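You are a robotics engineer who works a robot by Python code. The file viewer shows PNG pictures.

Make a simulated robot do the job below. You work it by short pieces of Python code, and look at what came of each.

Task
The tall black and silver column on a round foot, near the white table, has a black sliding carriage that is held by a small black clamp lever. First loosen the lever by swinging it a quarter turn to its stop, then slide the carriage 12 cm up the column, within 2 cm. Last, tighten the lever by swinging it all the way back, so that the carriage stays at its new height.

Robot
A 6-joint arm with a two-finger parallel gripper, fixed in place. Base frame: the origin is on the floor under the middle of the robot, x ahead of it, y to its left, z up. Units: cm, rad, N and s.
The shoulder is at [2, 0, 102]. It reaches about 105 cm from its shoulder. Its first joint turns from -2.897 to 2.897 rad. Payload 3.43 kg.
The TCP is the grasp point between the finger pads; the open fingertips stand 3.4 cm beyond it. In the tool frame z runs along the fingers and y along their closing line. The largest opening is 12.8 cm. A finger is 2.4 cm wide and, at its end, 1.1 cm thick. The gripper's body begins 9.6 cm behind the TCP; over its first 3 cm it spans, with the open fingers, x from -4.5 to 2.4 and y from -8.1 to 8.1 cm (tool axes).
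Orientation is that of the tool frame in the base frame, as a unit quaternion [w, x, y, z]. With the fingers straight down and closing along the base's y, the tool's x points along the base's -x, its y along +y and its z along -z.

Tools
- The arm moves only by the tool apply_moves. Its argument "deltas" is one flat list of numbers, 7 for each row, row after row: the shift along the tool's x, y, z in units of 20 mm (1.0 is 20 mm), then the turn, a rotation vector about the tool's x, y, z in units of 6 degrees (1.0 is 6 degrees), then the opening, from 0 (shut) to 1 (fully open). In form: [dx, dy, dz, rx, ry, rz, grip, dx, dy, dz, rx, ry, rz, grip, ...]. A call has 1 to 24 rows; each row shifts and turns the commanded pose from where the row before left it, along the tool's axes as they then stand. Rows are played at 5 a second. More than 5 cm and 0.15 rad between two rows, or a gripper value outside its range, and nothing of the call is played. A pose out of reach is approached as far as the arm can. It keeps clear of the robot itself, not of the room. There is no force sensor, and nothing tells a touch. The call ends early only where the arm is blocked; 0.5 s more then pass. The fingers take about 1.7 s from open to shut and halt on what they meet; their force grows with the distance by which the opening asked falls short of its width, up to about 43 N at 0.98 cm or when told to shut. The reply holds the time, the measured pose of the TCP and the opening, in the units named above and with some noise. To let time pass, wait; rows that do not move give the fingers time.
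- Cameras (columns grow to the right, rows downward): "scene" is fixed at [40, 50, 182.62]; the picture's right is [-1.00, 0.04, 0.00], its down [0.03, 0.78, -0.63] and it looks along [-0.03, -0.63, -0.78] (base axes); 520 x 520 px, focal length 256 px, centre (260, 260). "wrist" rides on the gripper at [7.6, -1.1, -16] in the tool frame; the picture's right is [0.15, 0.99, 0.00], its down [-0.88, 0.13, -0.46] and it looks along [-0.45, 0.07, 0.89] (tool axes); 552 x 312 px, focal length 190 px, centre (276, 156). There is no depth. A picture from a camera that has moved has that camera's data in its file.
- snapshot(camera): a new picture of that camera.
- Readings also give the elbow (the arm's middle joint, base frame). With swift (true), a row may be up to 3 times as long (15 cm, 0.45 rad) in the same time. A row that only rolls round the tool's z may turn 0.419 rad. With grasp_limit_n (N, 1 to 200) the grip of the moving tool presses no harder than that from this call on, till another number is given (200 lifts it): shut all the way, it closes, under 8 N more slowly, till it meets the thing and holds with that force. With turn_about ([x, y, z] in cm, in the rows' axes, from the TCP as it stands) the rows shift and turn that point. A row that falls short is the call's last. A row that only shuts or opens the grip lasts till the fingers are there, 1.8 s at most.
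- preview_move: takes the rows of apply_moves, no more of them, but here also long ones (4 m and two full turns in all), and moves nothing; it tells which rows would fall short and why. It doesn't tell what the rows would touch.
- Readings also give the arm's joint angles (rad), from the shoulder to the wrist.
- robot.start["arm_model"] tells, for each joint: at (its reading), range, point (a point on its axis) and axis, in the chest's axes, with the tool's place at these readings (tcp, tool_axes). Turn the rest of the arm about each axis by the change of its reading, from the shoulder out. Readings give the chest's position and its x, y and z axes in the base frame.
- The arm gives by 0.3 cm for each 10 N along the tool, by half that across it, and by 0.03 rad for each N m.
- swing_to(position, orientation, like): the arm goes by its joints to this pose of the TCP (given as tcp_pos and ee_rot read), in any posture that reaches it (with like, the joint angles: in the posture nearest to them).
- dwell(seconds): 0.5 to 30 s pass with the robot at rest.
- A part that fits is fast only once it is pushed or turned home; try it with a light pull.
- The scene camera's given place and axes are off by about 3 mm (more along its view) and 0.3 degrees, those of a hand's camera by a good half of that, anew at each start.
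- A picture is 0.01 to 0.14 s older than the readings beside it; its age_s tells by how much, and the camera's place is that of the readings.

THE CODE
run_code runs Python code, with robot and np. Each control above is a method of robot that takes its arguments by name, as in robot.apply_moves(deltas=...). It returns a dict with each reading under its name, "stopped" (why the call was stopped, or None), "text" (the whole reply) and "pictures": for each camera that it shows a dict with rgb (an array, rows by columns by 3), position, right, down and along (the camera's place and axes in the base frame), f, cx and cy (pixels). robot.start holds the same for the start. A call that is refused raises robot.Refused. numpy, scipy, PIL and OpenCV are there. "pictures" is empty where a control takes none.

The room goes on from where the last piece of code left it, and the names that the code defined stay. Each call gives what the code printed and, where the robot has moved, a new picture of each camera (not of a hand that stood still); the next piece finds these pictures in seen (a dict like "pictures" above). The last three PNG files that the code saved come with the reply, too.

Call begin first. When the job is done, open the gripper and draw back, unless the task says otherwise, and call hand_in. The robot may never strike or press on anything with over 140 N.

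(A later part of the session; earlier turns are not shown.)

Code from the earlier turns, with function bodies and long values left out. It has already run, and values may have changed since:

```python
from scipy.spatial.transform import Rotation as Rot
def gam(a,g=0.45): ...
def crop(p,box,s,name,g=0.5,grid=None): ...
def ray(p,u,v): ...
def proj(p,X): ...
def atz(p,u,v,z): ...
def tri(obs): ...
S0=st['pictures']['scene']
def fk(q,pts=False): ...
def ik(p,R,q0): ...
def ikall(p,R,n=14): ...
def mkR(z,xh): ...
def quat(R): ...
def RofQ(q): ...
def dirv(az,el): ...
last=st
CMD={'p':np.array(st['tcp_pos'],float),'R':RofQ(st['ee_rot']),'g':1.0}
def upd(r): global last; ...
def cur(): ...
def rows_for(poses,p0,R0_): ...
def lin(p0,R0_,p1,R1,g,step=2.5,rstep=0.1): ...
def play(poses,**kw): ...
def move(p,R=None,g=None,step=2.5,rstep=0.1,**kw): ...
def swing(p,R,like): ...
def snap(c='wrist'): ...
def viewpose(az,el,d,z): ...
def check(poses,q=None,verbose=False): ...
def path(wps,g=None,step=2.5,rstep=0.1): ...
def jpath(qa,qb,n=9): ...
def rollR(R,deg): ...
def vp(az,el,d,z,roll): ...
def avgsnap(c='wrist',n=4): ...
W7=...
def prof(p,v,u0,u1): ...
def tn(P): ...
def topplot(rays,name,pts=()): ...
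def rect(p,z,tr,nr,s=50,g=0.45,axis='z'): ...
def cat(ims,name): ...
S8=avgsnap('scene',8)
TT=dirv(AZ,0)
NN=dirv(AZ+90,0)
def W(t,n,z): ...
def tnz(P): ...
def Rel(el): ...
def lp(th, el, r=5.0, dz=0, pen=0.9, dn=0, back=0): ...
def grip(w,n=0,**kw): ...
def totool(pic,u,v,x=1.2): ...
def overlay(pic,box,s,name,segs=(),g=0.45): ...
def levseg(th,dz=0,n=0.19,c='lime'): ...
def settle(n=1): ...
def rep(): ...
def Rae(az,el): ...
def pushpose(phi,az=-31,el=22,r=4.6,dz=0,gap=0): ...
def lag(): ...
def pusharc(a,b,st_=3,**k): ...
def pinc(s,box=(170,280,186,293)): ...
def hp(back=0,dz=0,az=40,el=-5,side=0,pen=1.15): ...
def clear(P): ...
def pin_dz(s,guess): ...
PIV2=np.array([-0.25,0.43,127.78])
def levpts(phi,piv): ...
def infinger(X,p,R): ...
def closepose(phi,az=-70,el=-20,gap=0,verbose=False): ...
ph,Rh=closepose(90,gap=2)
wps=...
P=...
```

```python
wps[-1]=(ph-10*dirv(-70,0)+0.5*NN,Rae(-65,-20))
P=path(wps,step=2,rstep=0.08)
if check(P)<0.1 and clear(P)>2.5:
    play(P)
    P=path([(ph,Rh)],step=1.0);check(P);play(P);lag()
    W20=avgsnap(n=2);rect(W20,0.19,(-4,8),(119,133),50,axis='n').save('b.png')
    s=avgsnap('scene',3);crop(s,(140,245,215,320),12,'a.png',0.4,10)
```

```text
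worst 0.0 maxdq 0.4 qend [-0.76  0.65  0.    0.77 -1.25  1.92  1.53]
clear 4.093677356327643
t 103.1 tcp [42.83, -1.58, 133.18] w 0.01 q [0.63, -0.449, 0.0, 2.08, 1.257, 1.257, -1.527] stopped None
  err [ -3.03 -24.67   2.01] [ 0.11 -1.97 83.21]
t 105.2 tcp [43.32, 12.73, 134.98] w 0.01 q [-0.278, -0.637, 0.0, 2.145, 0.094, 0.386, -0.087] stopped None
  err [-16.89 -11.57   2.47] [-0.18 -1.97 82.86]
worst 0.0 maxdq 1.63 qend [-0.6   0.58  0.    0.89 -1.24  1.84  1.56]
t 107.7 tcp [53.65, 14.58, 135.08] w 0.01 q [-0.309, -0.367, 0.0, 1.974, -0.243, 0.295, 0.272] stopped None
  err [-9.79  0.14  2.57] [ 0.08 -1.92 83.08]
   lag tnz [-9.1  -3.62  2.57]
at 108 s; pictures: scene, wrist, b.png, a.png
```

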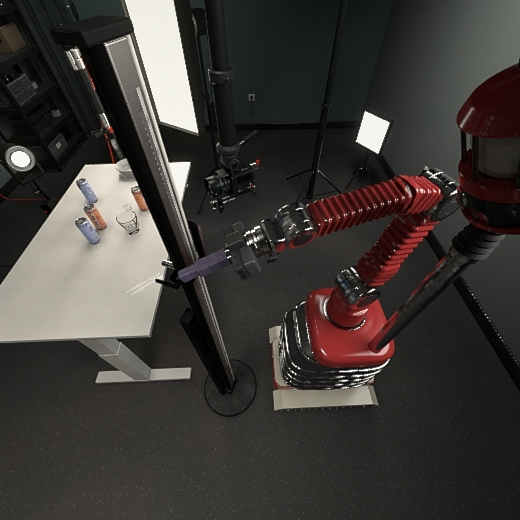

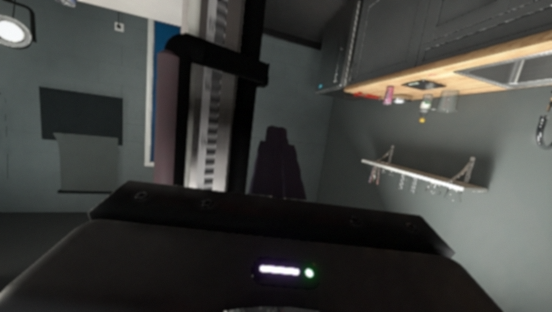

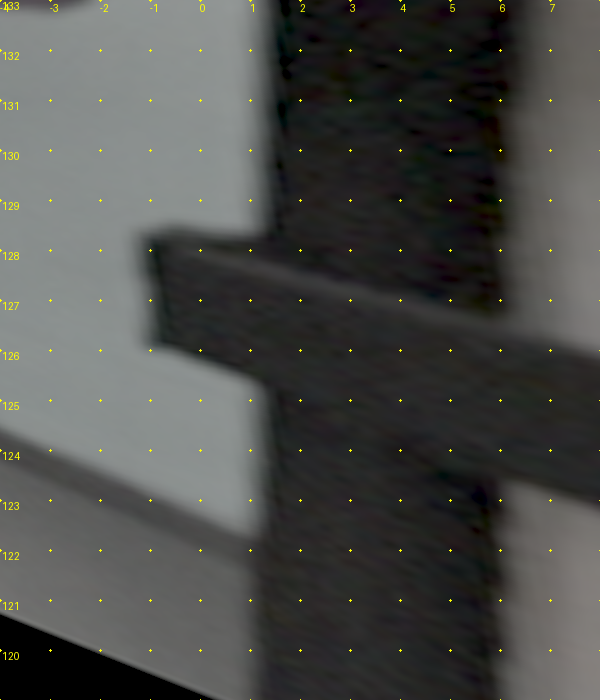

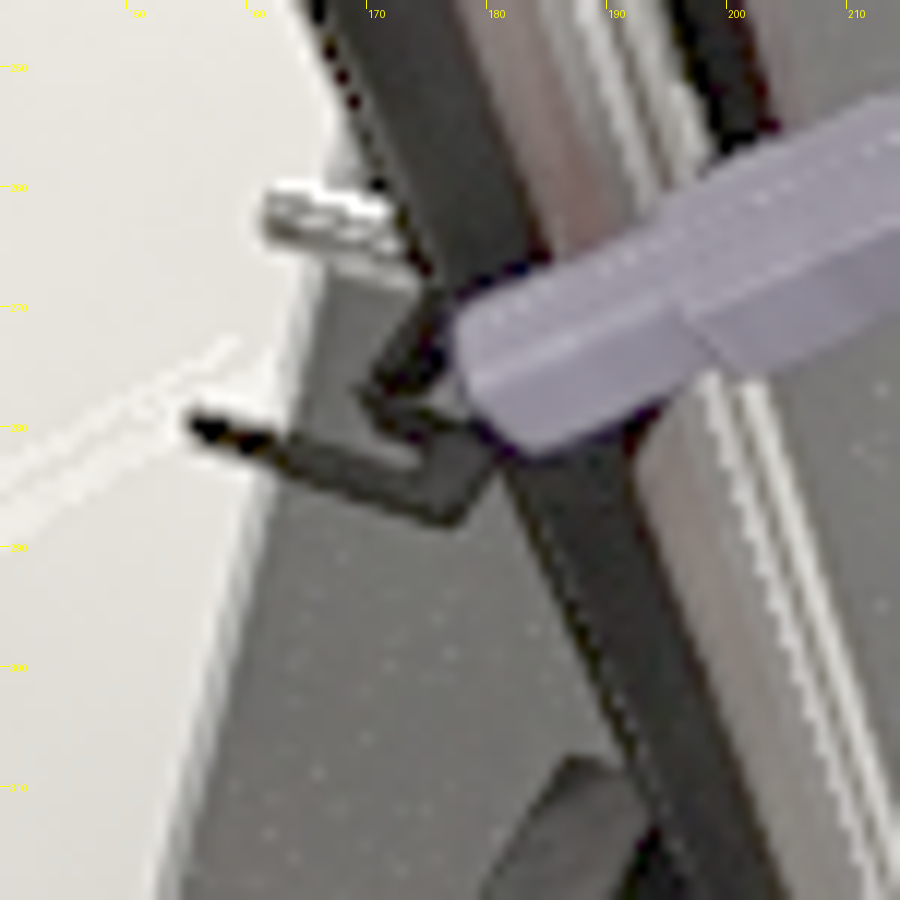

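```python
print(last['text'])
CMD['p'],CMD['R']=cur();rep()
class Short(Exception): pass
def preview(poses):
    k=max(1,int(np.ceil(len(poses)/24)));sub=poses[::-1][::k][::-1]
    t=robot.preview_move(deltas=[float(x) for r in rows_for(sub,CMD['p'],CMD['R']) for x in r])['text'];print('preview:',t);return t.startswith('every row is in reach')
def play(poses,**kw):
    for i in range(0,len(poses),24):
        ch=poses[i:i+24]
        rows=rows_for(ch,CMD['p'],CMD['R'])
        r=robot.apply_moves(deltas=[float(x) for row in rows for x in row],**kw)
        upd(r)
        CMD['p'],CMD['R'],CMD['g']=ch[-1]
        p,R=cur();er=np.degrees(Rot.from_matrix(R@CMD['R'].T).as_rotvec())
        print('  err',p-CMD['p'],er)
        if r['stopped'] or np.linalg.norm(p-CMD['p'])>1.3 or np.linalg.norm(er)>3 or 'short' in r['text']:
            print(r['text']);CMD['p'],CMD['R']=cur();raise Short()
    return r
p,R=cur()
print('body corners',[tnz(p+R@np.array([x,y,-9.6])) for x in (-4.5,2.4) for y in (-8.1,8.1)])
pa=p-3*TT+4*NN
wps=[(pa,R),(W(-7,8,133),Rae(-25,-22)),(W(-4,9,132.5),Rae(-55,-20)),(ph-7*dirv(-70,0)+1*NN,Rae(-66,-20))]
P=path(wps,step=1.5,rstep=0.07)
check(P);clear(P);preview(P)
```

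```text
time: 107.7
tcp_pos: [53.65, 14.58, 135.08]
ee_rot: [0.58, -0.088, 0.807, 0.073]
gripper_width: 0.01
joint angles: [-0.309, -0.367, 0.0, 1.974, -0.243, 0.295, 0.272]
elbow: [-8.13, -3.33, 140.72]
joints allow a turn about the tool's z of: [2.618, -3.316]
chest position: [-0.03, -0.05, 101.88]
chest axes: [[1.0, 0.0, -0.0001], [0.0, 1.0, 0.0], [0.0001, 0.0, 1.0]]
tcp tnz [ -5.82  -1.24 135.08] tip tnz [ -3.21   0.65 134.  ] y axis [-33.35   0.9 ]
body corners [array([ -7.28, -12.39, 142.26]), array([-16.71,   0.78, 142.52]), array([ -9.12, -13.58, 135.72]), array([-18.55,  -0.41, 135.98])]
worst 0.0 maxdq 0.22 qend [-0.72  0.64  0.    0.79 -1.25  1.9   1.54]
clear 0.0
preview: every row is in reach
at 108 s; pictures: scene, wrist
```

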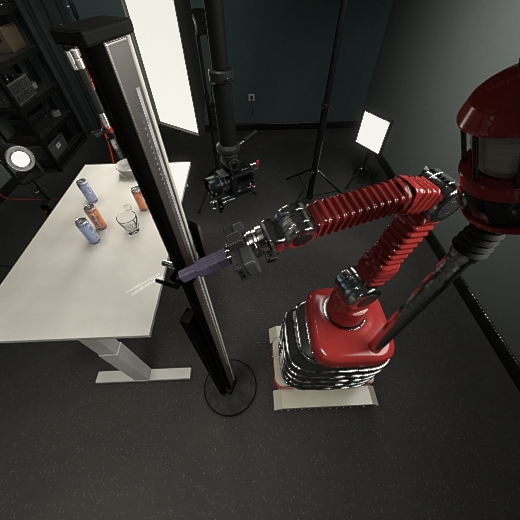

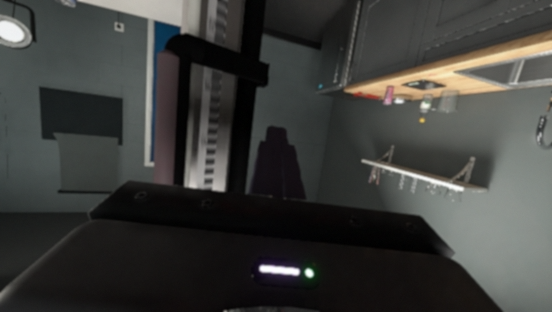

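```python
play(P);lag();rep()
W20=avgsnap(n=2);rect(W20,0.19,(-4,8),(119,133),50,axis='n').save('b.png')
s=avgsnap('scene',3);crop(s,(140,245,215,320),12,'a.png',0.4,10)
```

```text
t 113.0 tcp [60.52, 22.44, 132.51] w 0.01 q [-0.738, 0.565, 0.0, 0.908, -1.232, 1.843, 1.566] stopped None
  err [-0.18  0.03  0.  ] [ 0.11  0.21 -0.02]
t 113.6 tcp [61.42, 21.99, 132.46] w 0.01 q [-0.717, 0.641, 0.0, 0.785, -1.246, 1.904, 1.534] stopped None
  err [-0.01  0.05 -0.05] [ 0.27  0.13 -0.15]
   lag tnz [-0.03  0.04 -0.05]
tcp tnz [ -1.48   8.58 132.46] tip tnz [  0.83   6.38 131.28] y axis [39.55 -0.01]
at 114 s; pictures: scene, wrist, b.png, a.png
```

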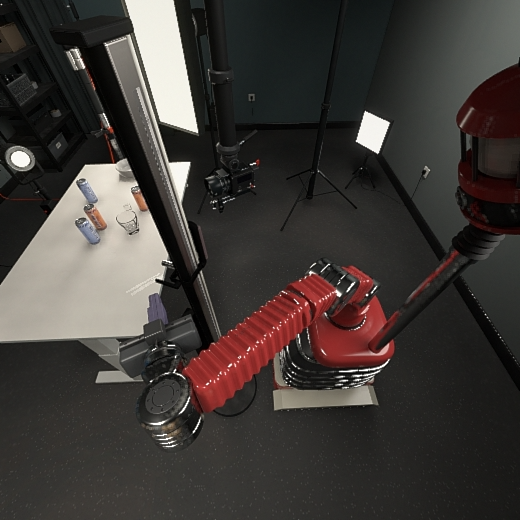

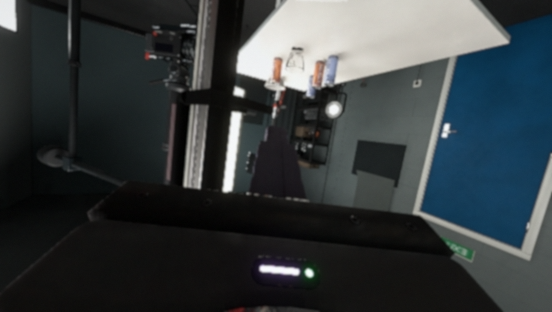

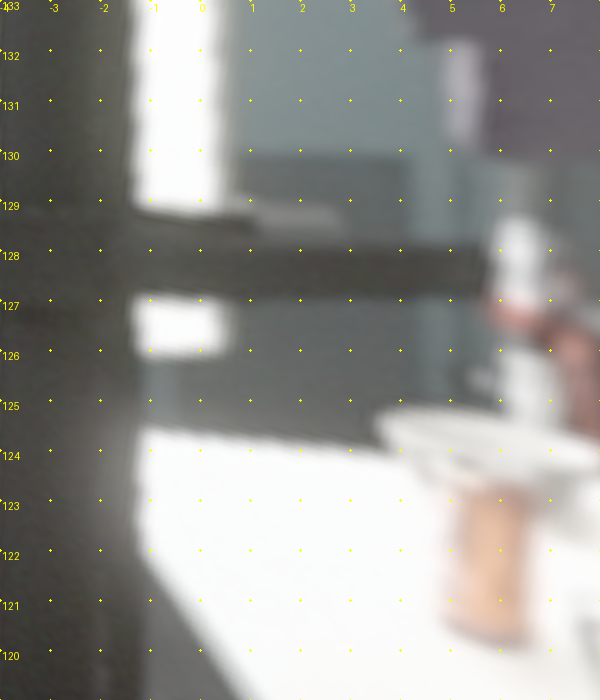

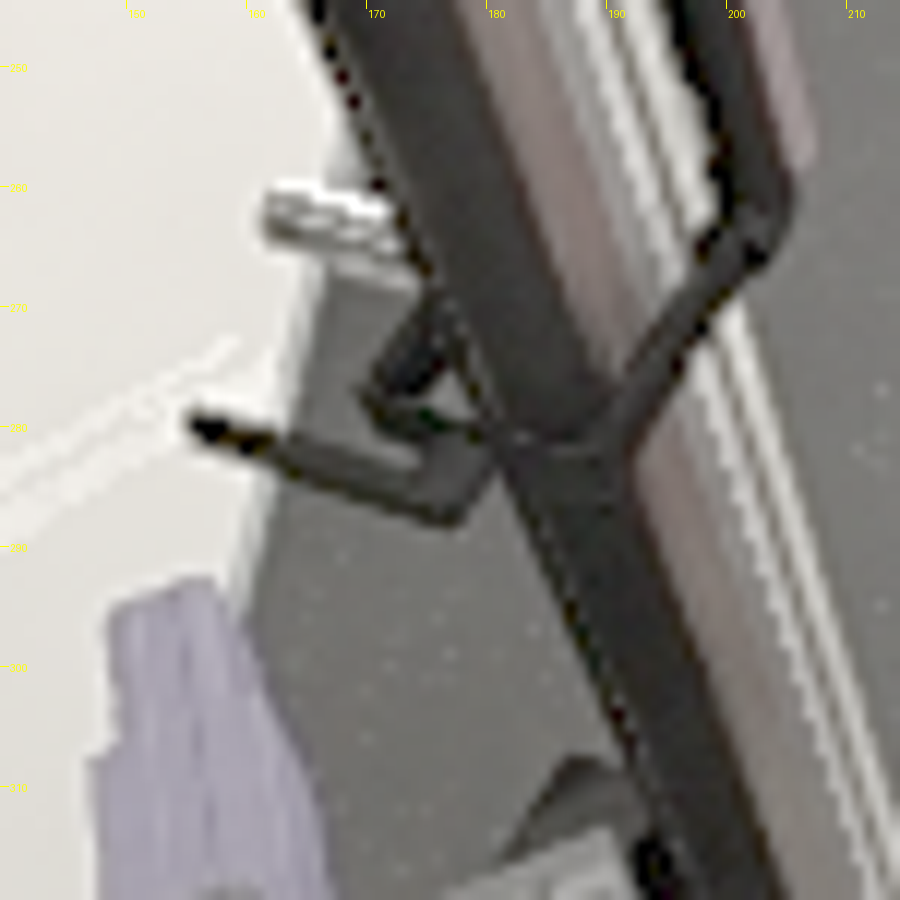

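```python
PIV2=np.array([-0.25,0.43,127.72])
P=path([closepose(90,gap=2)],step=1.0,rstep=0.04)
allP=P+[(*closepose(a),0) for a in (90,75,60,45,30,15,0)]
assert check(allP)<0.1 and preview(allP)
play(P);lag()
move(*closepose(90,gap=0.2),step=0.4);lag()
ims=[]
def arc2(a,b,st_=3):
    n=int(np.ceil(abs(b-a)/st_))
    play([(*closepose(x),0) for x in np.linspace(a,b,n+1)[1:]]);lag()
for a,b in ((92,80),(80,62),(62,45)):
    arc2(a,b)
    s=avgsnap('scene',2);ims.append(crop(s,(148,252,198,312),9,'a.png',0.4,10))
    p,_=cur()
    if np.linalg.norm(p-CMD['p'])>0.5: break
cat(ims,'a.png')
W21=avgsnap(n=2);rect(W21,0.19,(-4,8),(119,133),50,axis='n').save('b.png')
```

```text
worst 0.0 maxdq 0.07 qend [-0.64  0.5   0.    1.21 -1.17  1.79  1.81]
preview: every row is in reach
t 115.6 tcp [63.27, 14.41, 132.47] w 0.01 q [-0.602, 0.574, 0.0, 0.897, -1.234, 1.843, 1.562] stopped None
  err [-0.17 -0.03  0.02] [0.04 0.15 0.09]
   lag tnz [-0.15 -0.09  0.02]
t 116.8 tcp [63.25, 14.49, 130.66] w 0.01 q [-0.604, 0.564, 0.0, 0.962, -1.222, 1.826, 1.613] stopped None
  err [-0.19  0.05  0.01] [-0.02  0.11 -0.1 ]
   lag tnz [-0.19 -0.03  0.01]
t 118.0 tcp [63.49, 14.49, 129.5] w 0.01 q [-0.6, 0.562, 0.0, 0.99, -1.216, 1.813, 1.639] stopped None
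  err [-0.18  0.14  0.02] [-0.02  0.11 -0.1 ]
   lag tnz [-0.22  0.07  0.02]
t 119.6 tcp [63.68, 14.27, 127.9] w 0.01 q [-0.599, 0.56, 0.0, 1.031, -1.206, 1.799, 1.677] stopped None
  err [-0.06 -0.04  0.01] [ 0.01  0.17 -0.04]
   lag tnz [-0.04 -0.07  0.01]
t 121.3 tcp [63.05, 14.53, 126.72] w 0.01 q [-0.607, 0.546, 0.0, 1.086, -1.199, 1.789, 1.717] stopped None
  err [-0.2   0.01  0.06] [-0.04  0.2   0.03]
   lag tnz [-0.19 -0.07  0.06]
at 121 s; pictures: scene, wrist, a.png, b.png
```

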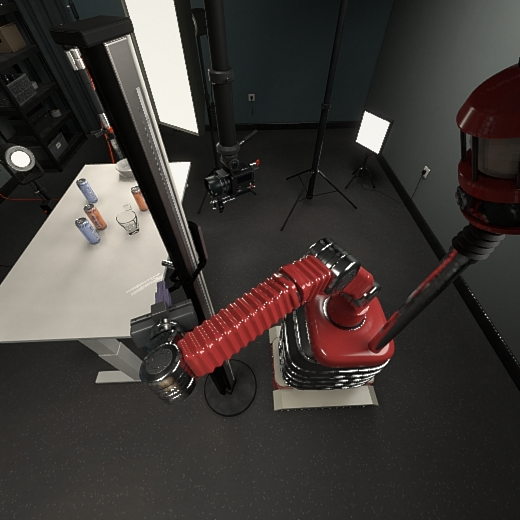

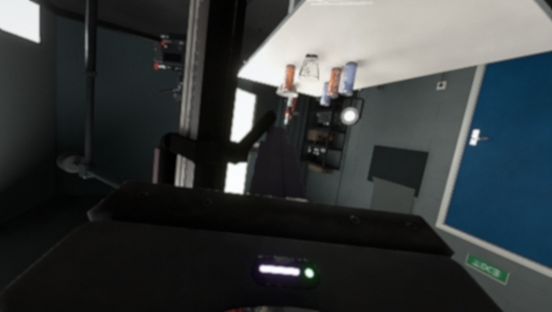

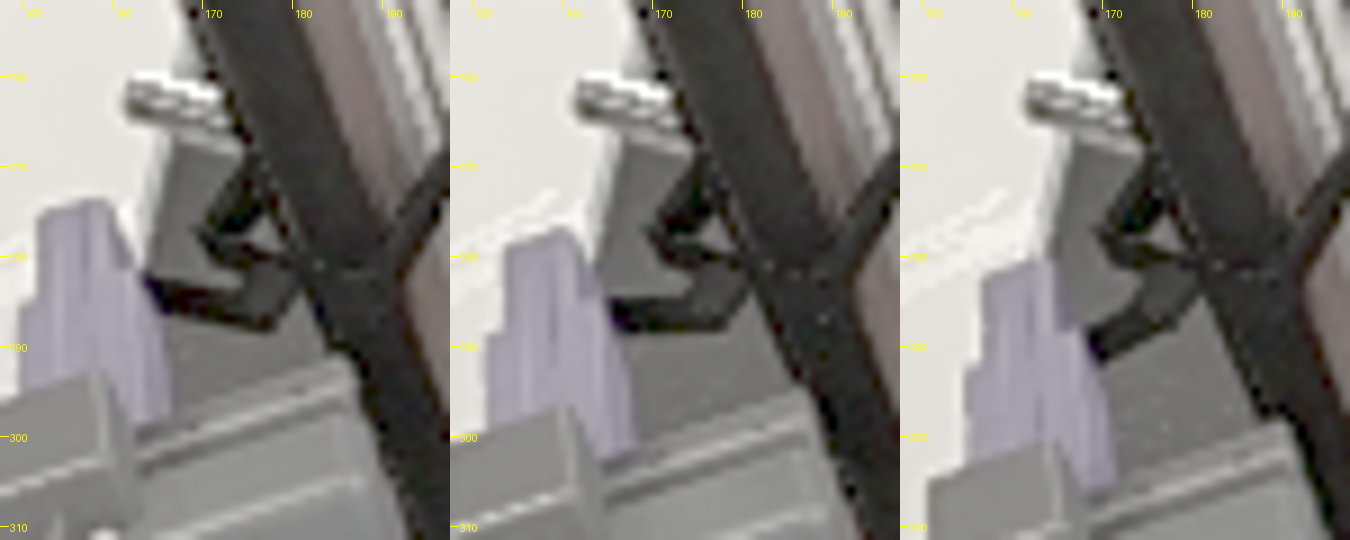

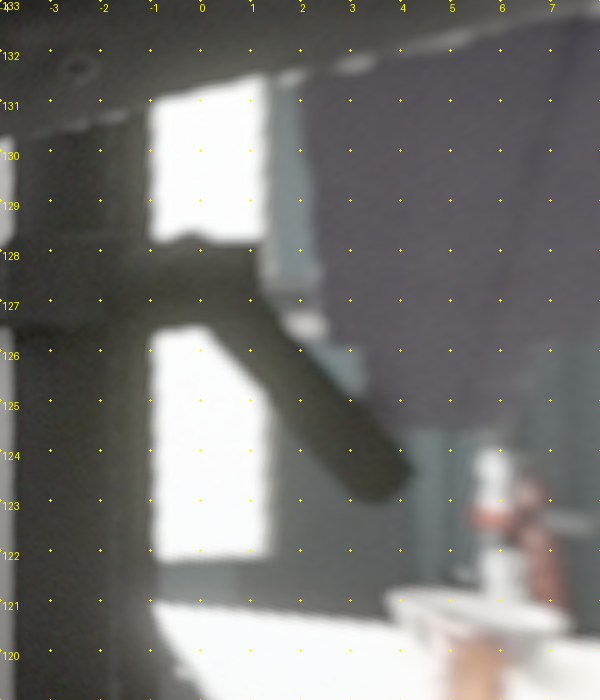

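```python
ims=[]
for a,b in ((45,28),(28,14),(14,6),(6,2)):
    arc2(a,b,2.5)
    w=avgsnap(n=2);ims.append(rect(w,0.19,(-3,4),(119,131),45,axis='n'))
    p,_=cur()
    if np.linalg.norm(p-CMD['p'])>0.55: break
cat(ims,'b.png')
s=avgsnap('scene',2);crop(s,(148,252,198,312),12,'a.png',0.4,10)
```

```text
t 123.0 tcp [62.42, 14.86, 125.64] w 0.01 q [-0.618, 0.532, 0.0, 1.133, -1.19, 1.785, 1.754] stopped None
  err [-0.03  0.01  0.05] [0.09 0.11 0.01]
   lag tnz [-0.03 -0.    0.05]
t 124.6 tcp [61.64, 15.41, 124.98] w 0.01 q [-0.63, 0.52, 0.0, 1.173, -1.182, 1.787, 1.784] stopped None
  err [0.04 0.21 0.12] [0.01 0.06 0.25]
   lag tnz [-0.04  0.21  0.12]
t 125.8 tcp [60.98, 15.55, 124.62] w 0.01 q [-0.639, 0.51, 0.0, 1.197, -1.176, 1.789, 1.801] stopped None
  err [-0.03  0.1   0.1 ] [-0.05 -0.02  0.29]
   lag tnz [-0.06  0.08  0.1 ]
t 126.6 tcp [60.73, 15.78, 124.45] w 0.01 q [-0.642, 0.504, 0.0, 1.208, -1.175, 1.791, 1.808] stopped None
  err [0.05 0.2  0.08] [0.01 0.06 0.25]
   lag tnz [-0.03  0.2   0.08]
at 127 s; pictures: scene, wrist, b.png, a.png
```

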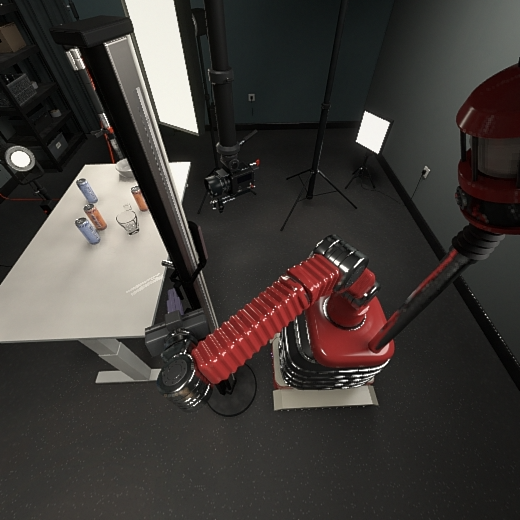

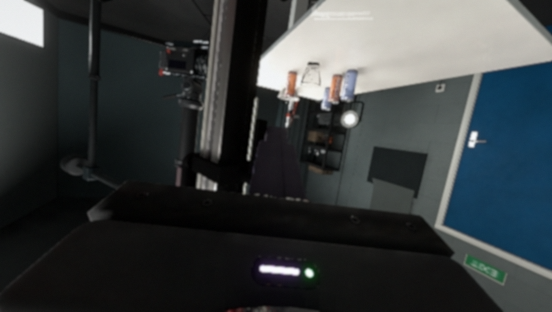

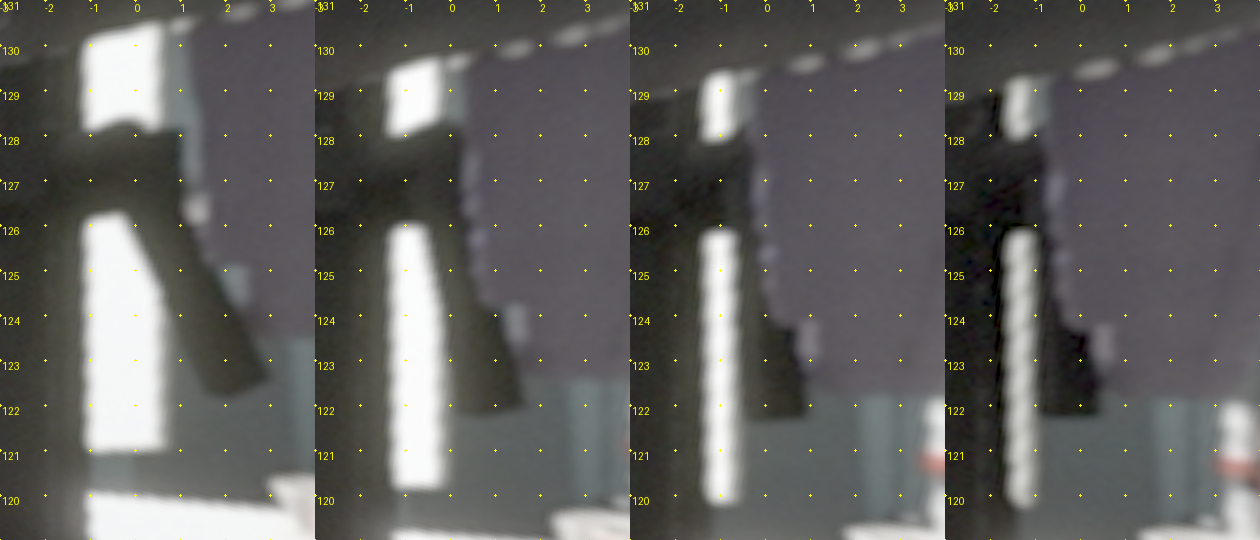

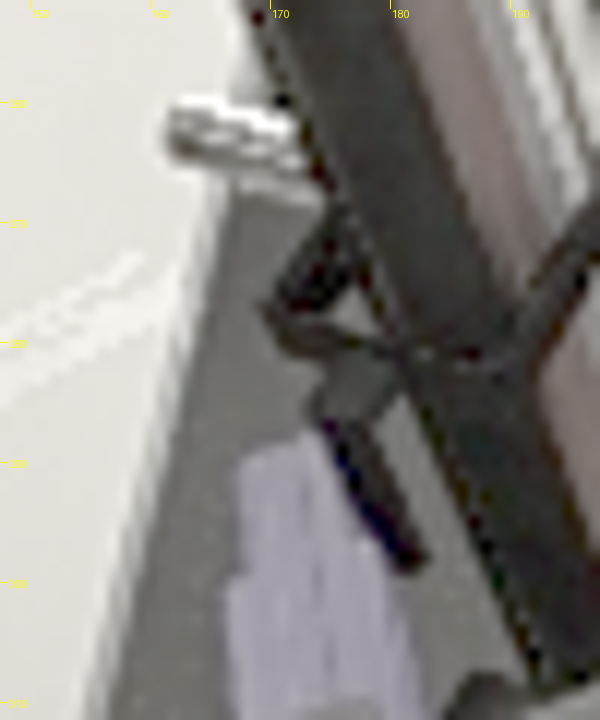

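```python
p0=CMD['p'].copy();ims=[]
for d in (0.2,0.4,0.6):
    move(p0-d*TT,step=0.1);settle(1);lag();rep()
    w=avgsnap(n=2);ims.append(rect(w,0.19,(-3,4),(119,131),45,axis='n'))
    p,_=cur()
    if (p-CMD['p'])@TT>0.3: break
cat(ims,'b.png')
```

```text
t 127.5 tcp [60.74, 15.75, 124.56] w 0.01 q [-0.644, 0.499, 0.0, 1.216, -1.175, 1.787, 1.81] stopped None
  err [0.24 0.09 0.19] [-0.06  0.07  0.42]
t 127.8 tcp [60.74, 15.75, 124.56] w 0.01 q [-0.644, 0.499, 0.0, 1.216, -1.176, 1.785, 1.81] stopped None
  err [0.24 0.09 0.19] [-0.06  0.07  0.42]
   lag tnz [0.19 0.18 0.19]
tcp tnz [  0.28   2.55 124.56] tip tnz [  2.46   0.21 123.4 ] y axis [41.96 -0.09]
t 128.3 tcp [60.73, 15.75, 124.55] w 0.01 q [-0.644, 0.499, 0.0, 1.218, -1.176, 1.785, 1.81] stopped None
  err [0.42 0.02 0.18] [-0.12 -0.    0.46]
t 128.6 tcp [60.71, 15.75, 124.55] w 0.01 q [-0.644, 0.497, 0.0, 1.22, -1.176, 1.784, 1.812] stopped None
  err [0.4  0.02 0.18] [-0.12 -0.    0.46]
   lag tnz [0.36 0.17 0.18]
tcp tnz [  0.26   2.54 124.55] tip tnz [  2.44   0.2  123.39] y axis [41.93 -0.04]
at 129 s; pictures: scene, wrist, b.png
```

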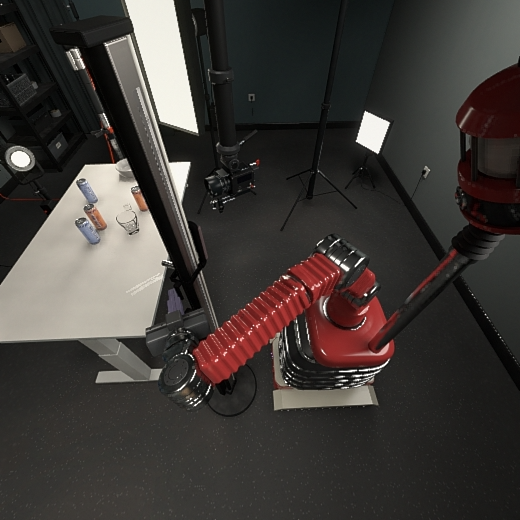

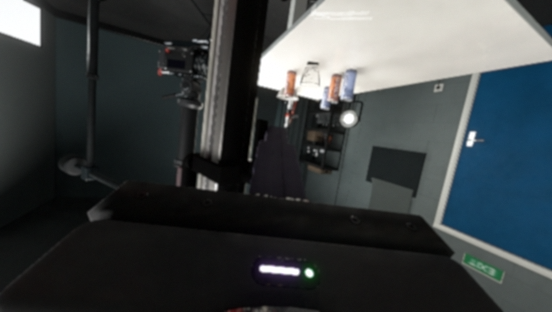

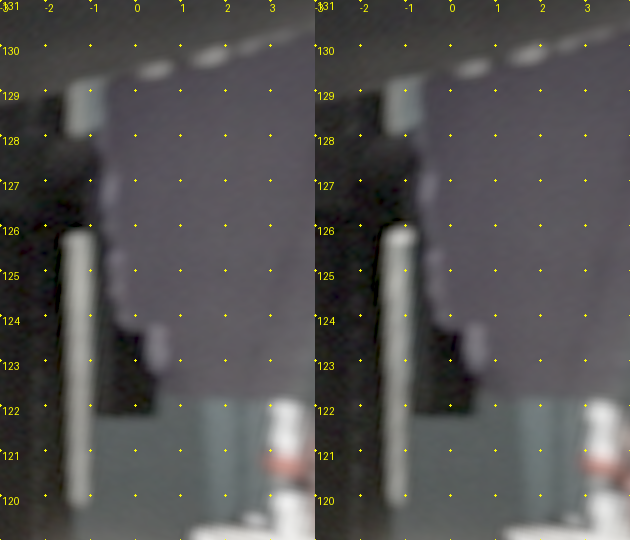

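```python
R_=CMD['R'];pa=p0+1.2*TT+0.3*NN;pb=pa+4.5*NN-1.0*TT
C=np.array([59.5,13.5,113])
P=path([(pa,R_),(pb,Rae(-66,-20))],step=0.6,rstep=0.04)
assert check(P)<0.1 and preview(P)
play(P)
P=path([vp(-48,-15,12,126,-180)],step=1.5,rstep=0.06)
assert check(P)<0.1 and preview(P)
play(P);grip(12.8,1)
W22=avgsnap();S22=avgsnap('scene',4)
cat([rect(W7,0.19,(-5,5),(107,119),55,axis='n'),rect(W22,0.19,(-5,5),(119,131),55,axis='n')],'a.png')
cat([rect(S8,0.19,(-5,5),(107,119),55,0.35,axis='n'),rect(S22,0.19,(-5,5),(119,131),55,0.35,axis='n')],'b.png')
```

```text
worst 0.0 maxdq 0.02 qend [-0.68  0.59  0.    1.07 -1.19  1.78  1.75]
preview: every row is in reach
t 131.2 tcp [62.55, 20.05, 124.37] w 0.01 q [-0.684, 0.59, 0.0, 1.073, -1.187, 1.787, 1.754] stopped None
  err [-0.16  0.11 -0.  ] [ 0.05  0.08 -0.14]
worst 0.0 maxdq 0.09 qend [-0.88  0.22  0.    1.63 -1.28  1.64  1.88]
preview: every row is in reach
t 133.2 tcp [51.29, 22.39, 126.16] w 0.01 q [-0.887, 0.218, 0.0, 1.632, -1.276, 1.639, 1.885] stopped None
  err [-0.18 -0.03  0.16] [ 0.16 -0.22 -0.01]
t 135.6 tcp [51.25, 22.37, 126.13] w 12.79 q [-0.887, 0.218, 0.0, 1.63, -1.274, 1.641, 1.883] stopped None
  err [-0.22 -0.05  0.13] [ 0.18  0.05 -0.09]
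at 136 s; pictures: scene, wrist, a.png, b.png
```

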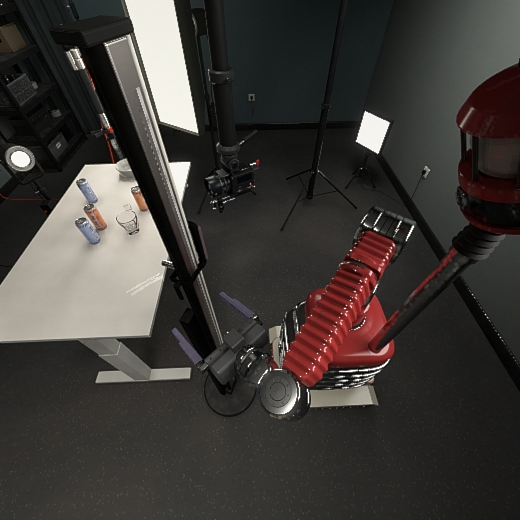

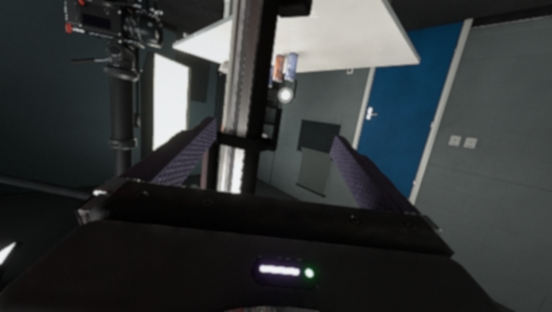

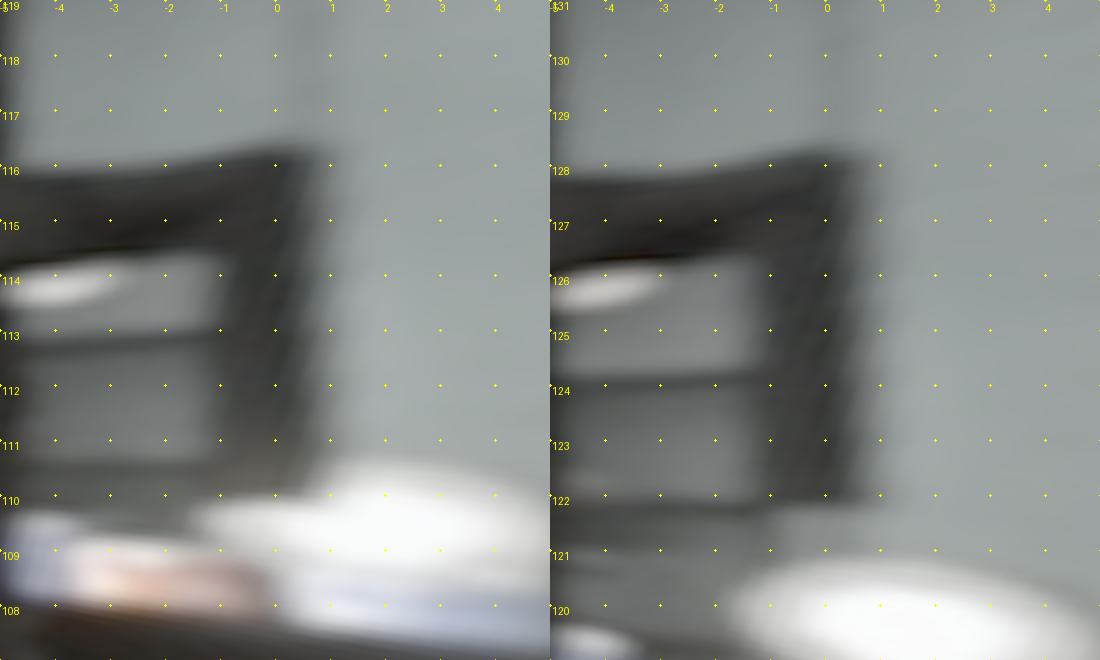

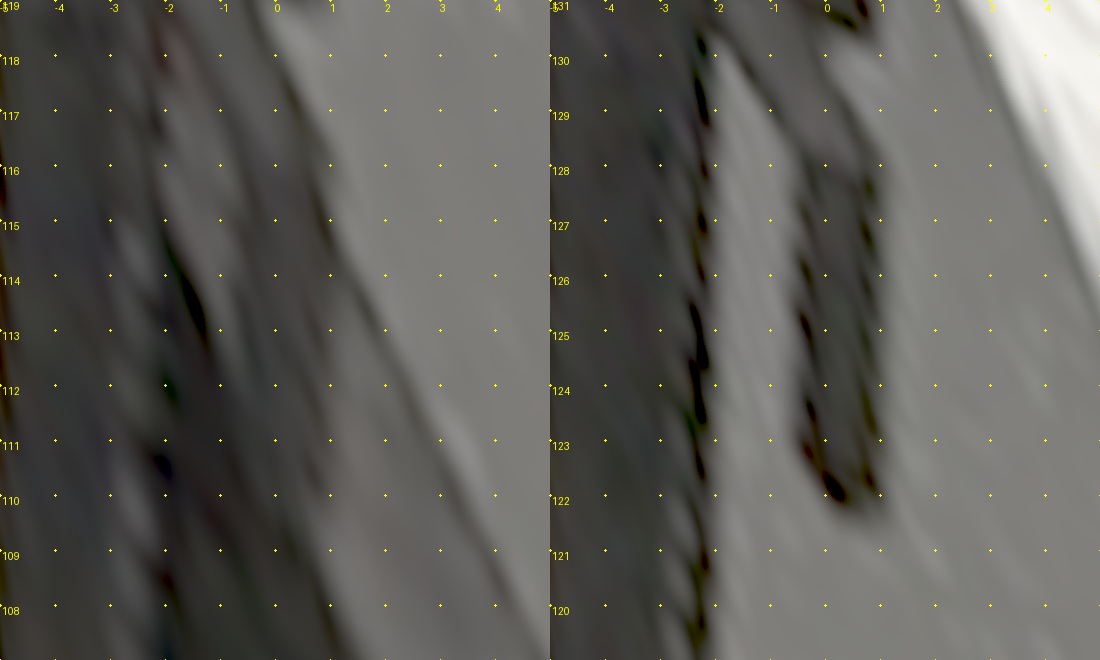

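```python
P=path([(CMD['p']-9*dirv(-48,0),Rae(-42,-18))],step=1.5,rstep=0.06)
assert check(P)<0.1 and preview(P)
play(P)
upd(robot.dwell(seconds=5))
S23=avgsnap('scene',4)
cat([crop(S22,(140,205,240,325),6,'a.png',0.4,10),crop(S23,(140,205,240,325),6,'a.png',0.4,10)],'a.png')
cat([crop(S0,(0,0,270,430),2,'b.png',0.6),crop(S23,(0,0,270,430),2,'b.png',0.6)],'b.png')
```

```text
worst 0.0 maxdq 0.03 qend [-1.05  0.21  0.    1.62 -1.21  1.69  1.88]
preview: every row is in reach
t 137.3 tcp [45.29, 29.24, 126.07] w 12.79 q [-1.056, 0.206, 0.0, 1.614, -1.206, 1.695, 1.883] stopped None
  err [-0.16  0.13  0.07] [ 0.41  0.07 -0.18]
t 142.3 tcp [45.29, 29.2, 126.06] w 12.79 q [-1.056, 0.206, 0.0, 1.616, -1.206, 1.695, 1.885] stopped None
at 142 s; pictures: scene, wrist, a.png, b.png
```

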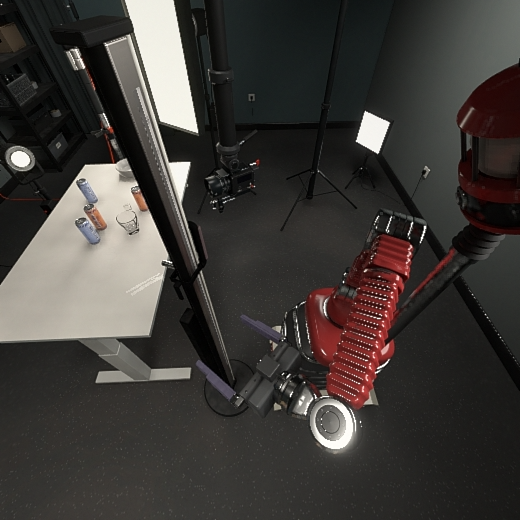

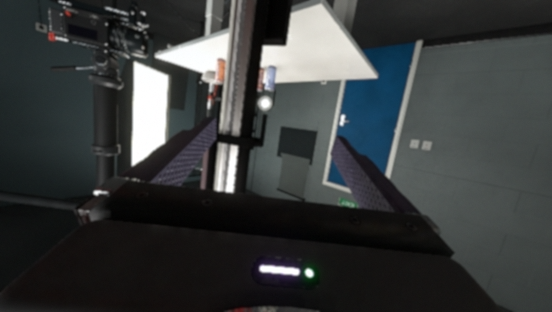

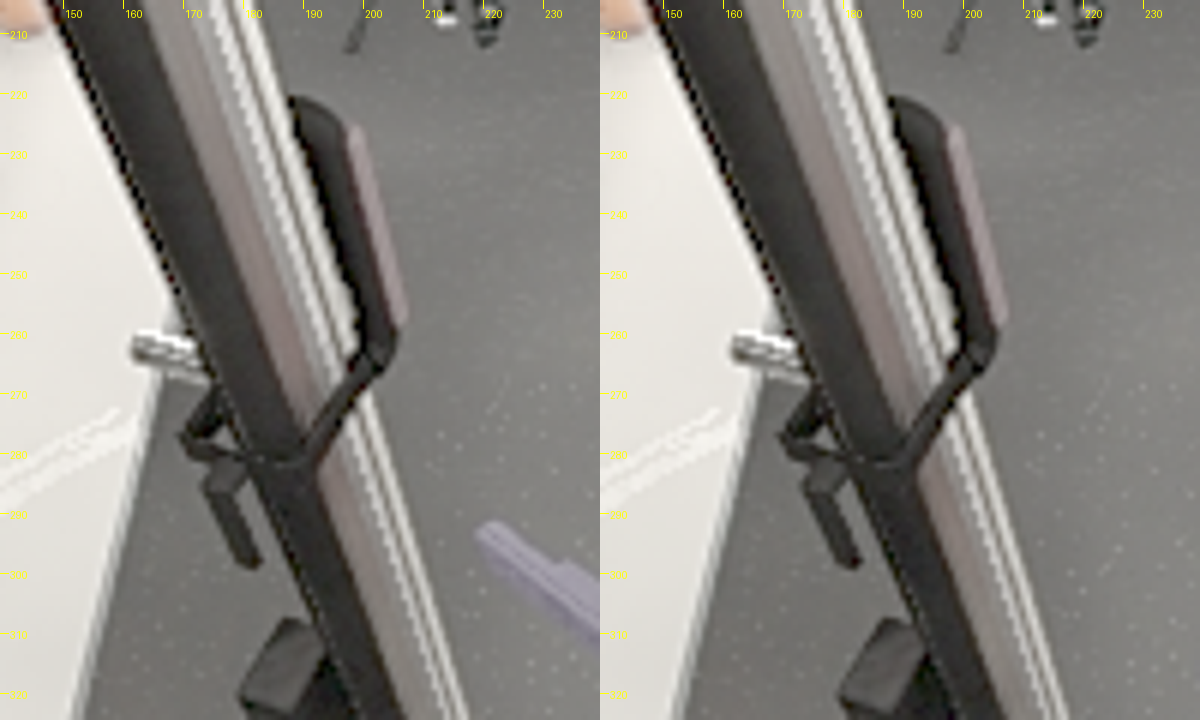

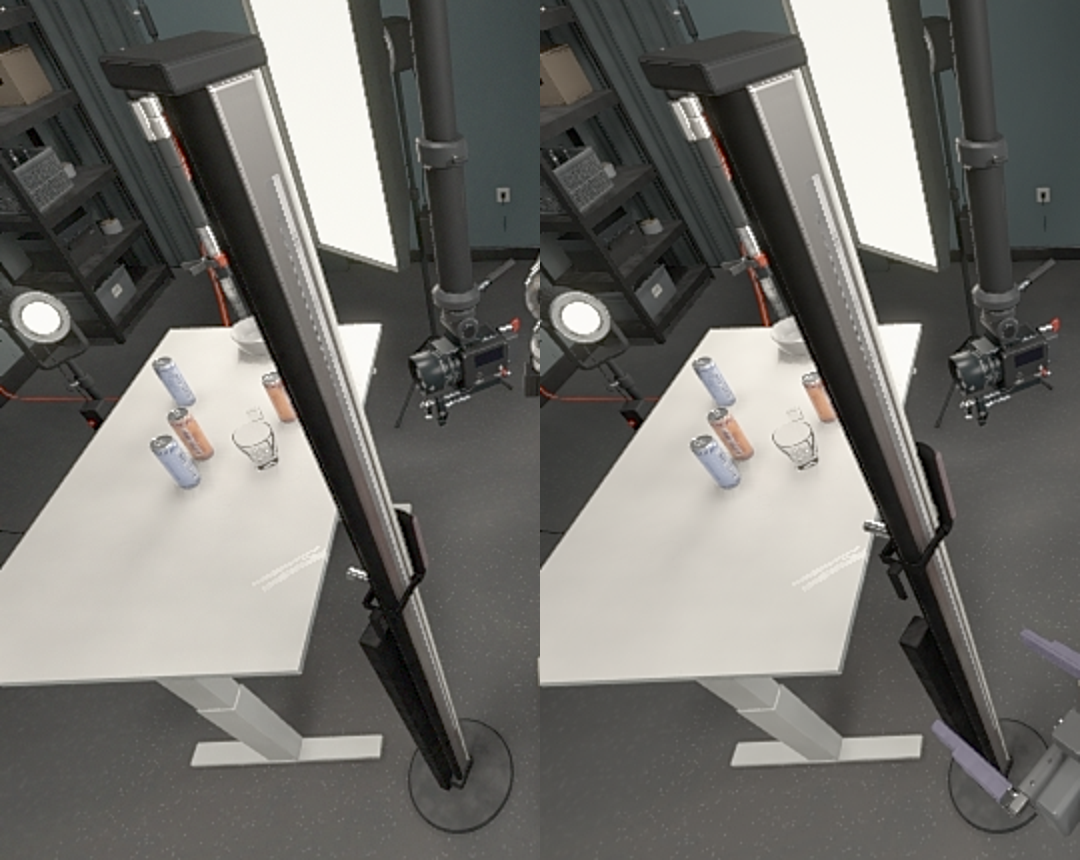

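Request:
hand_in()

```text
Handed in.
```

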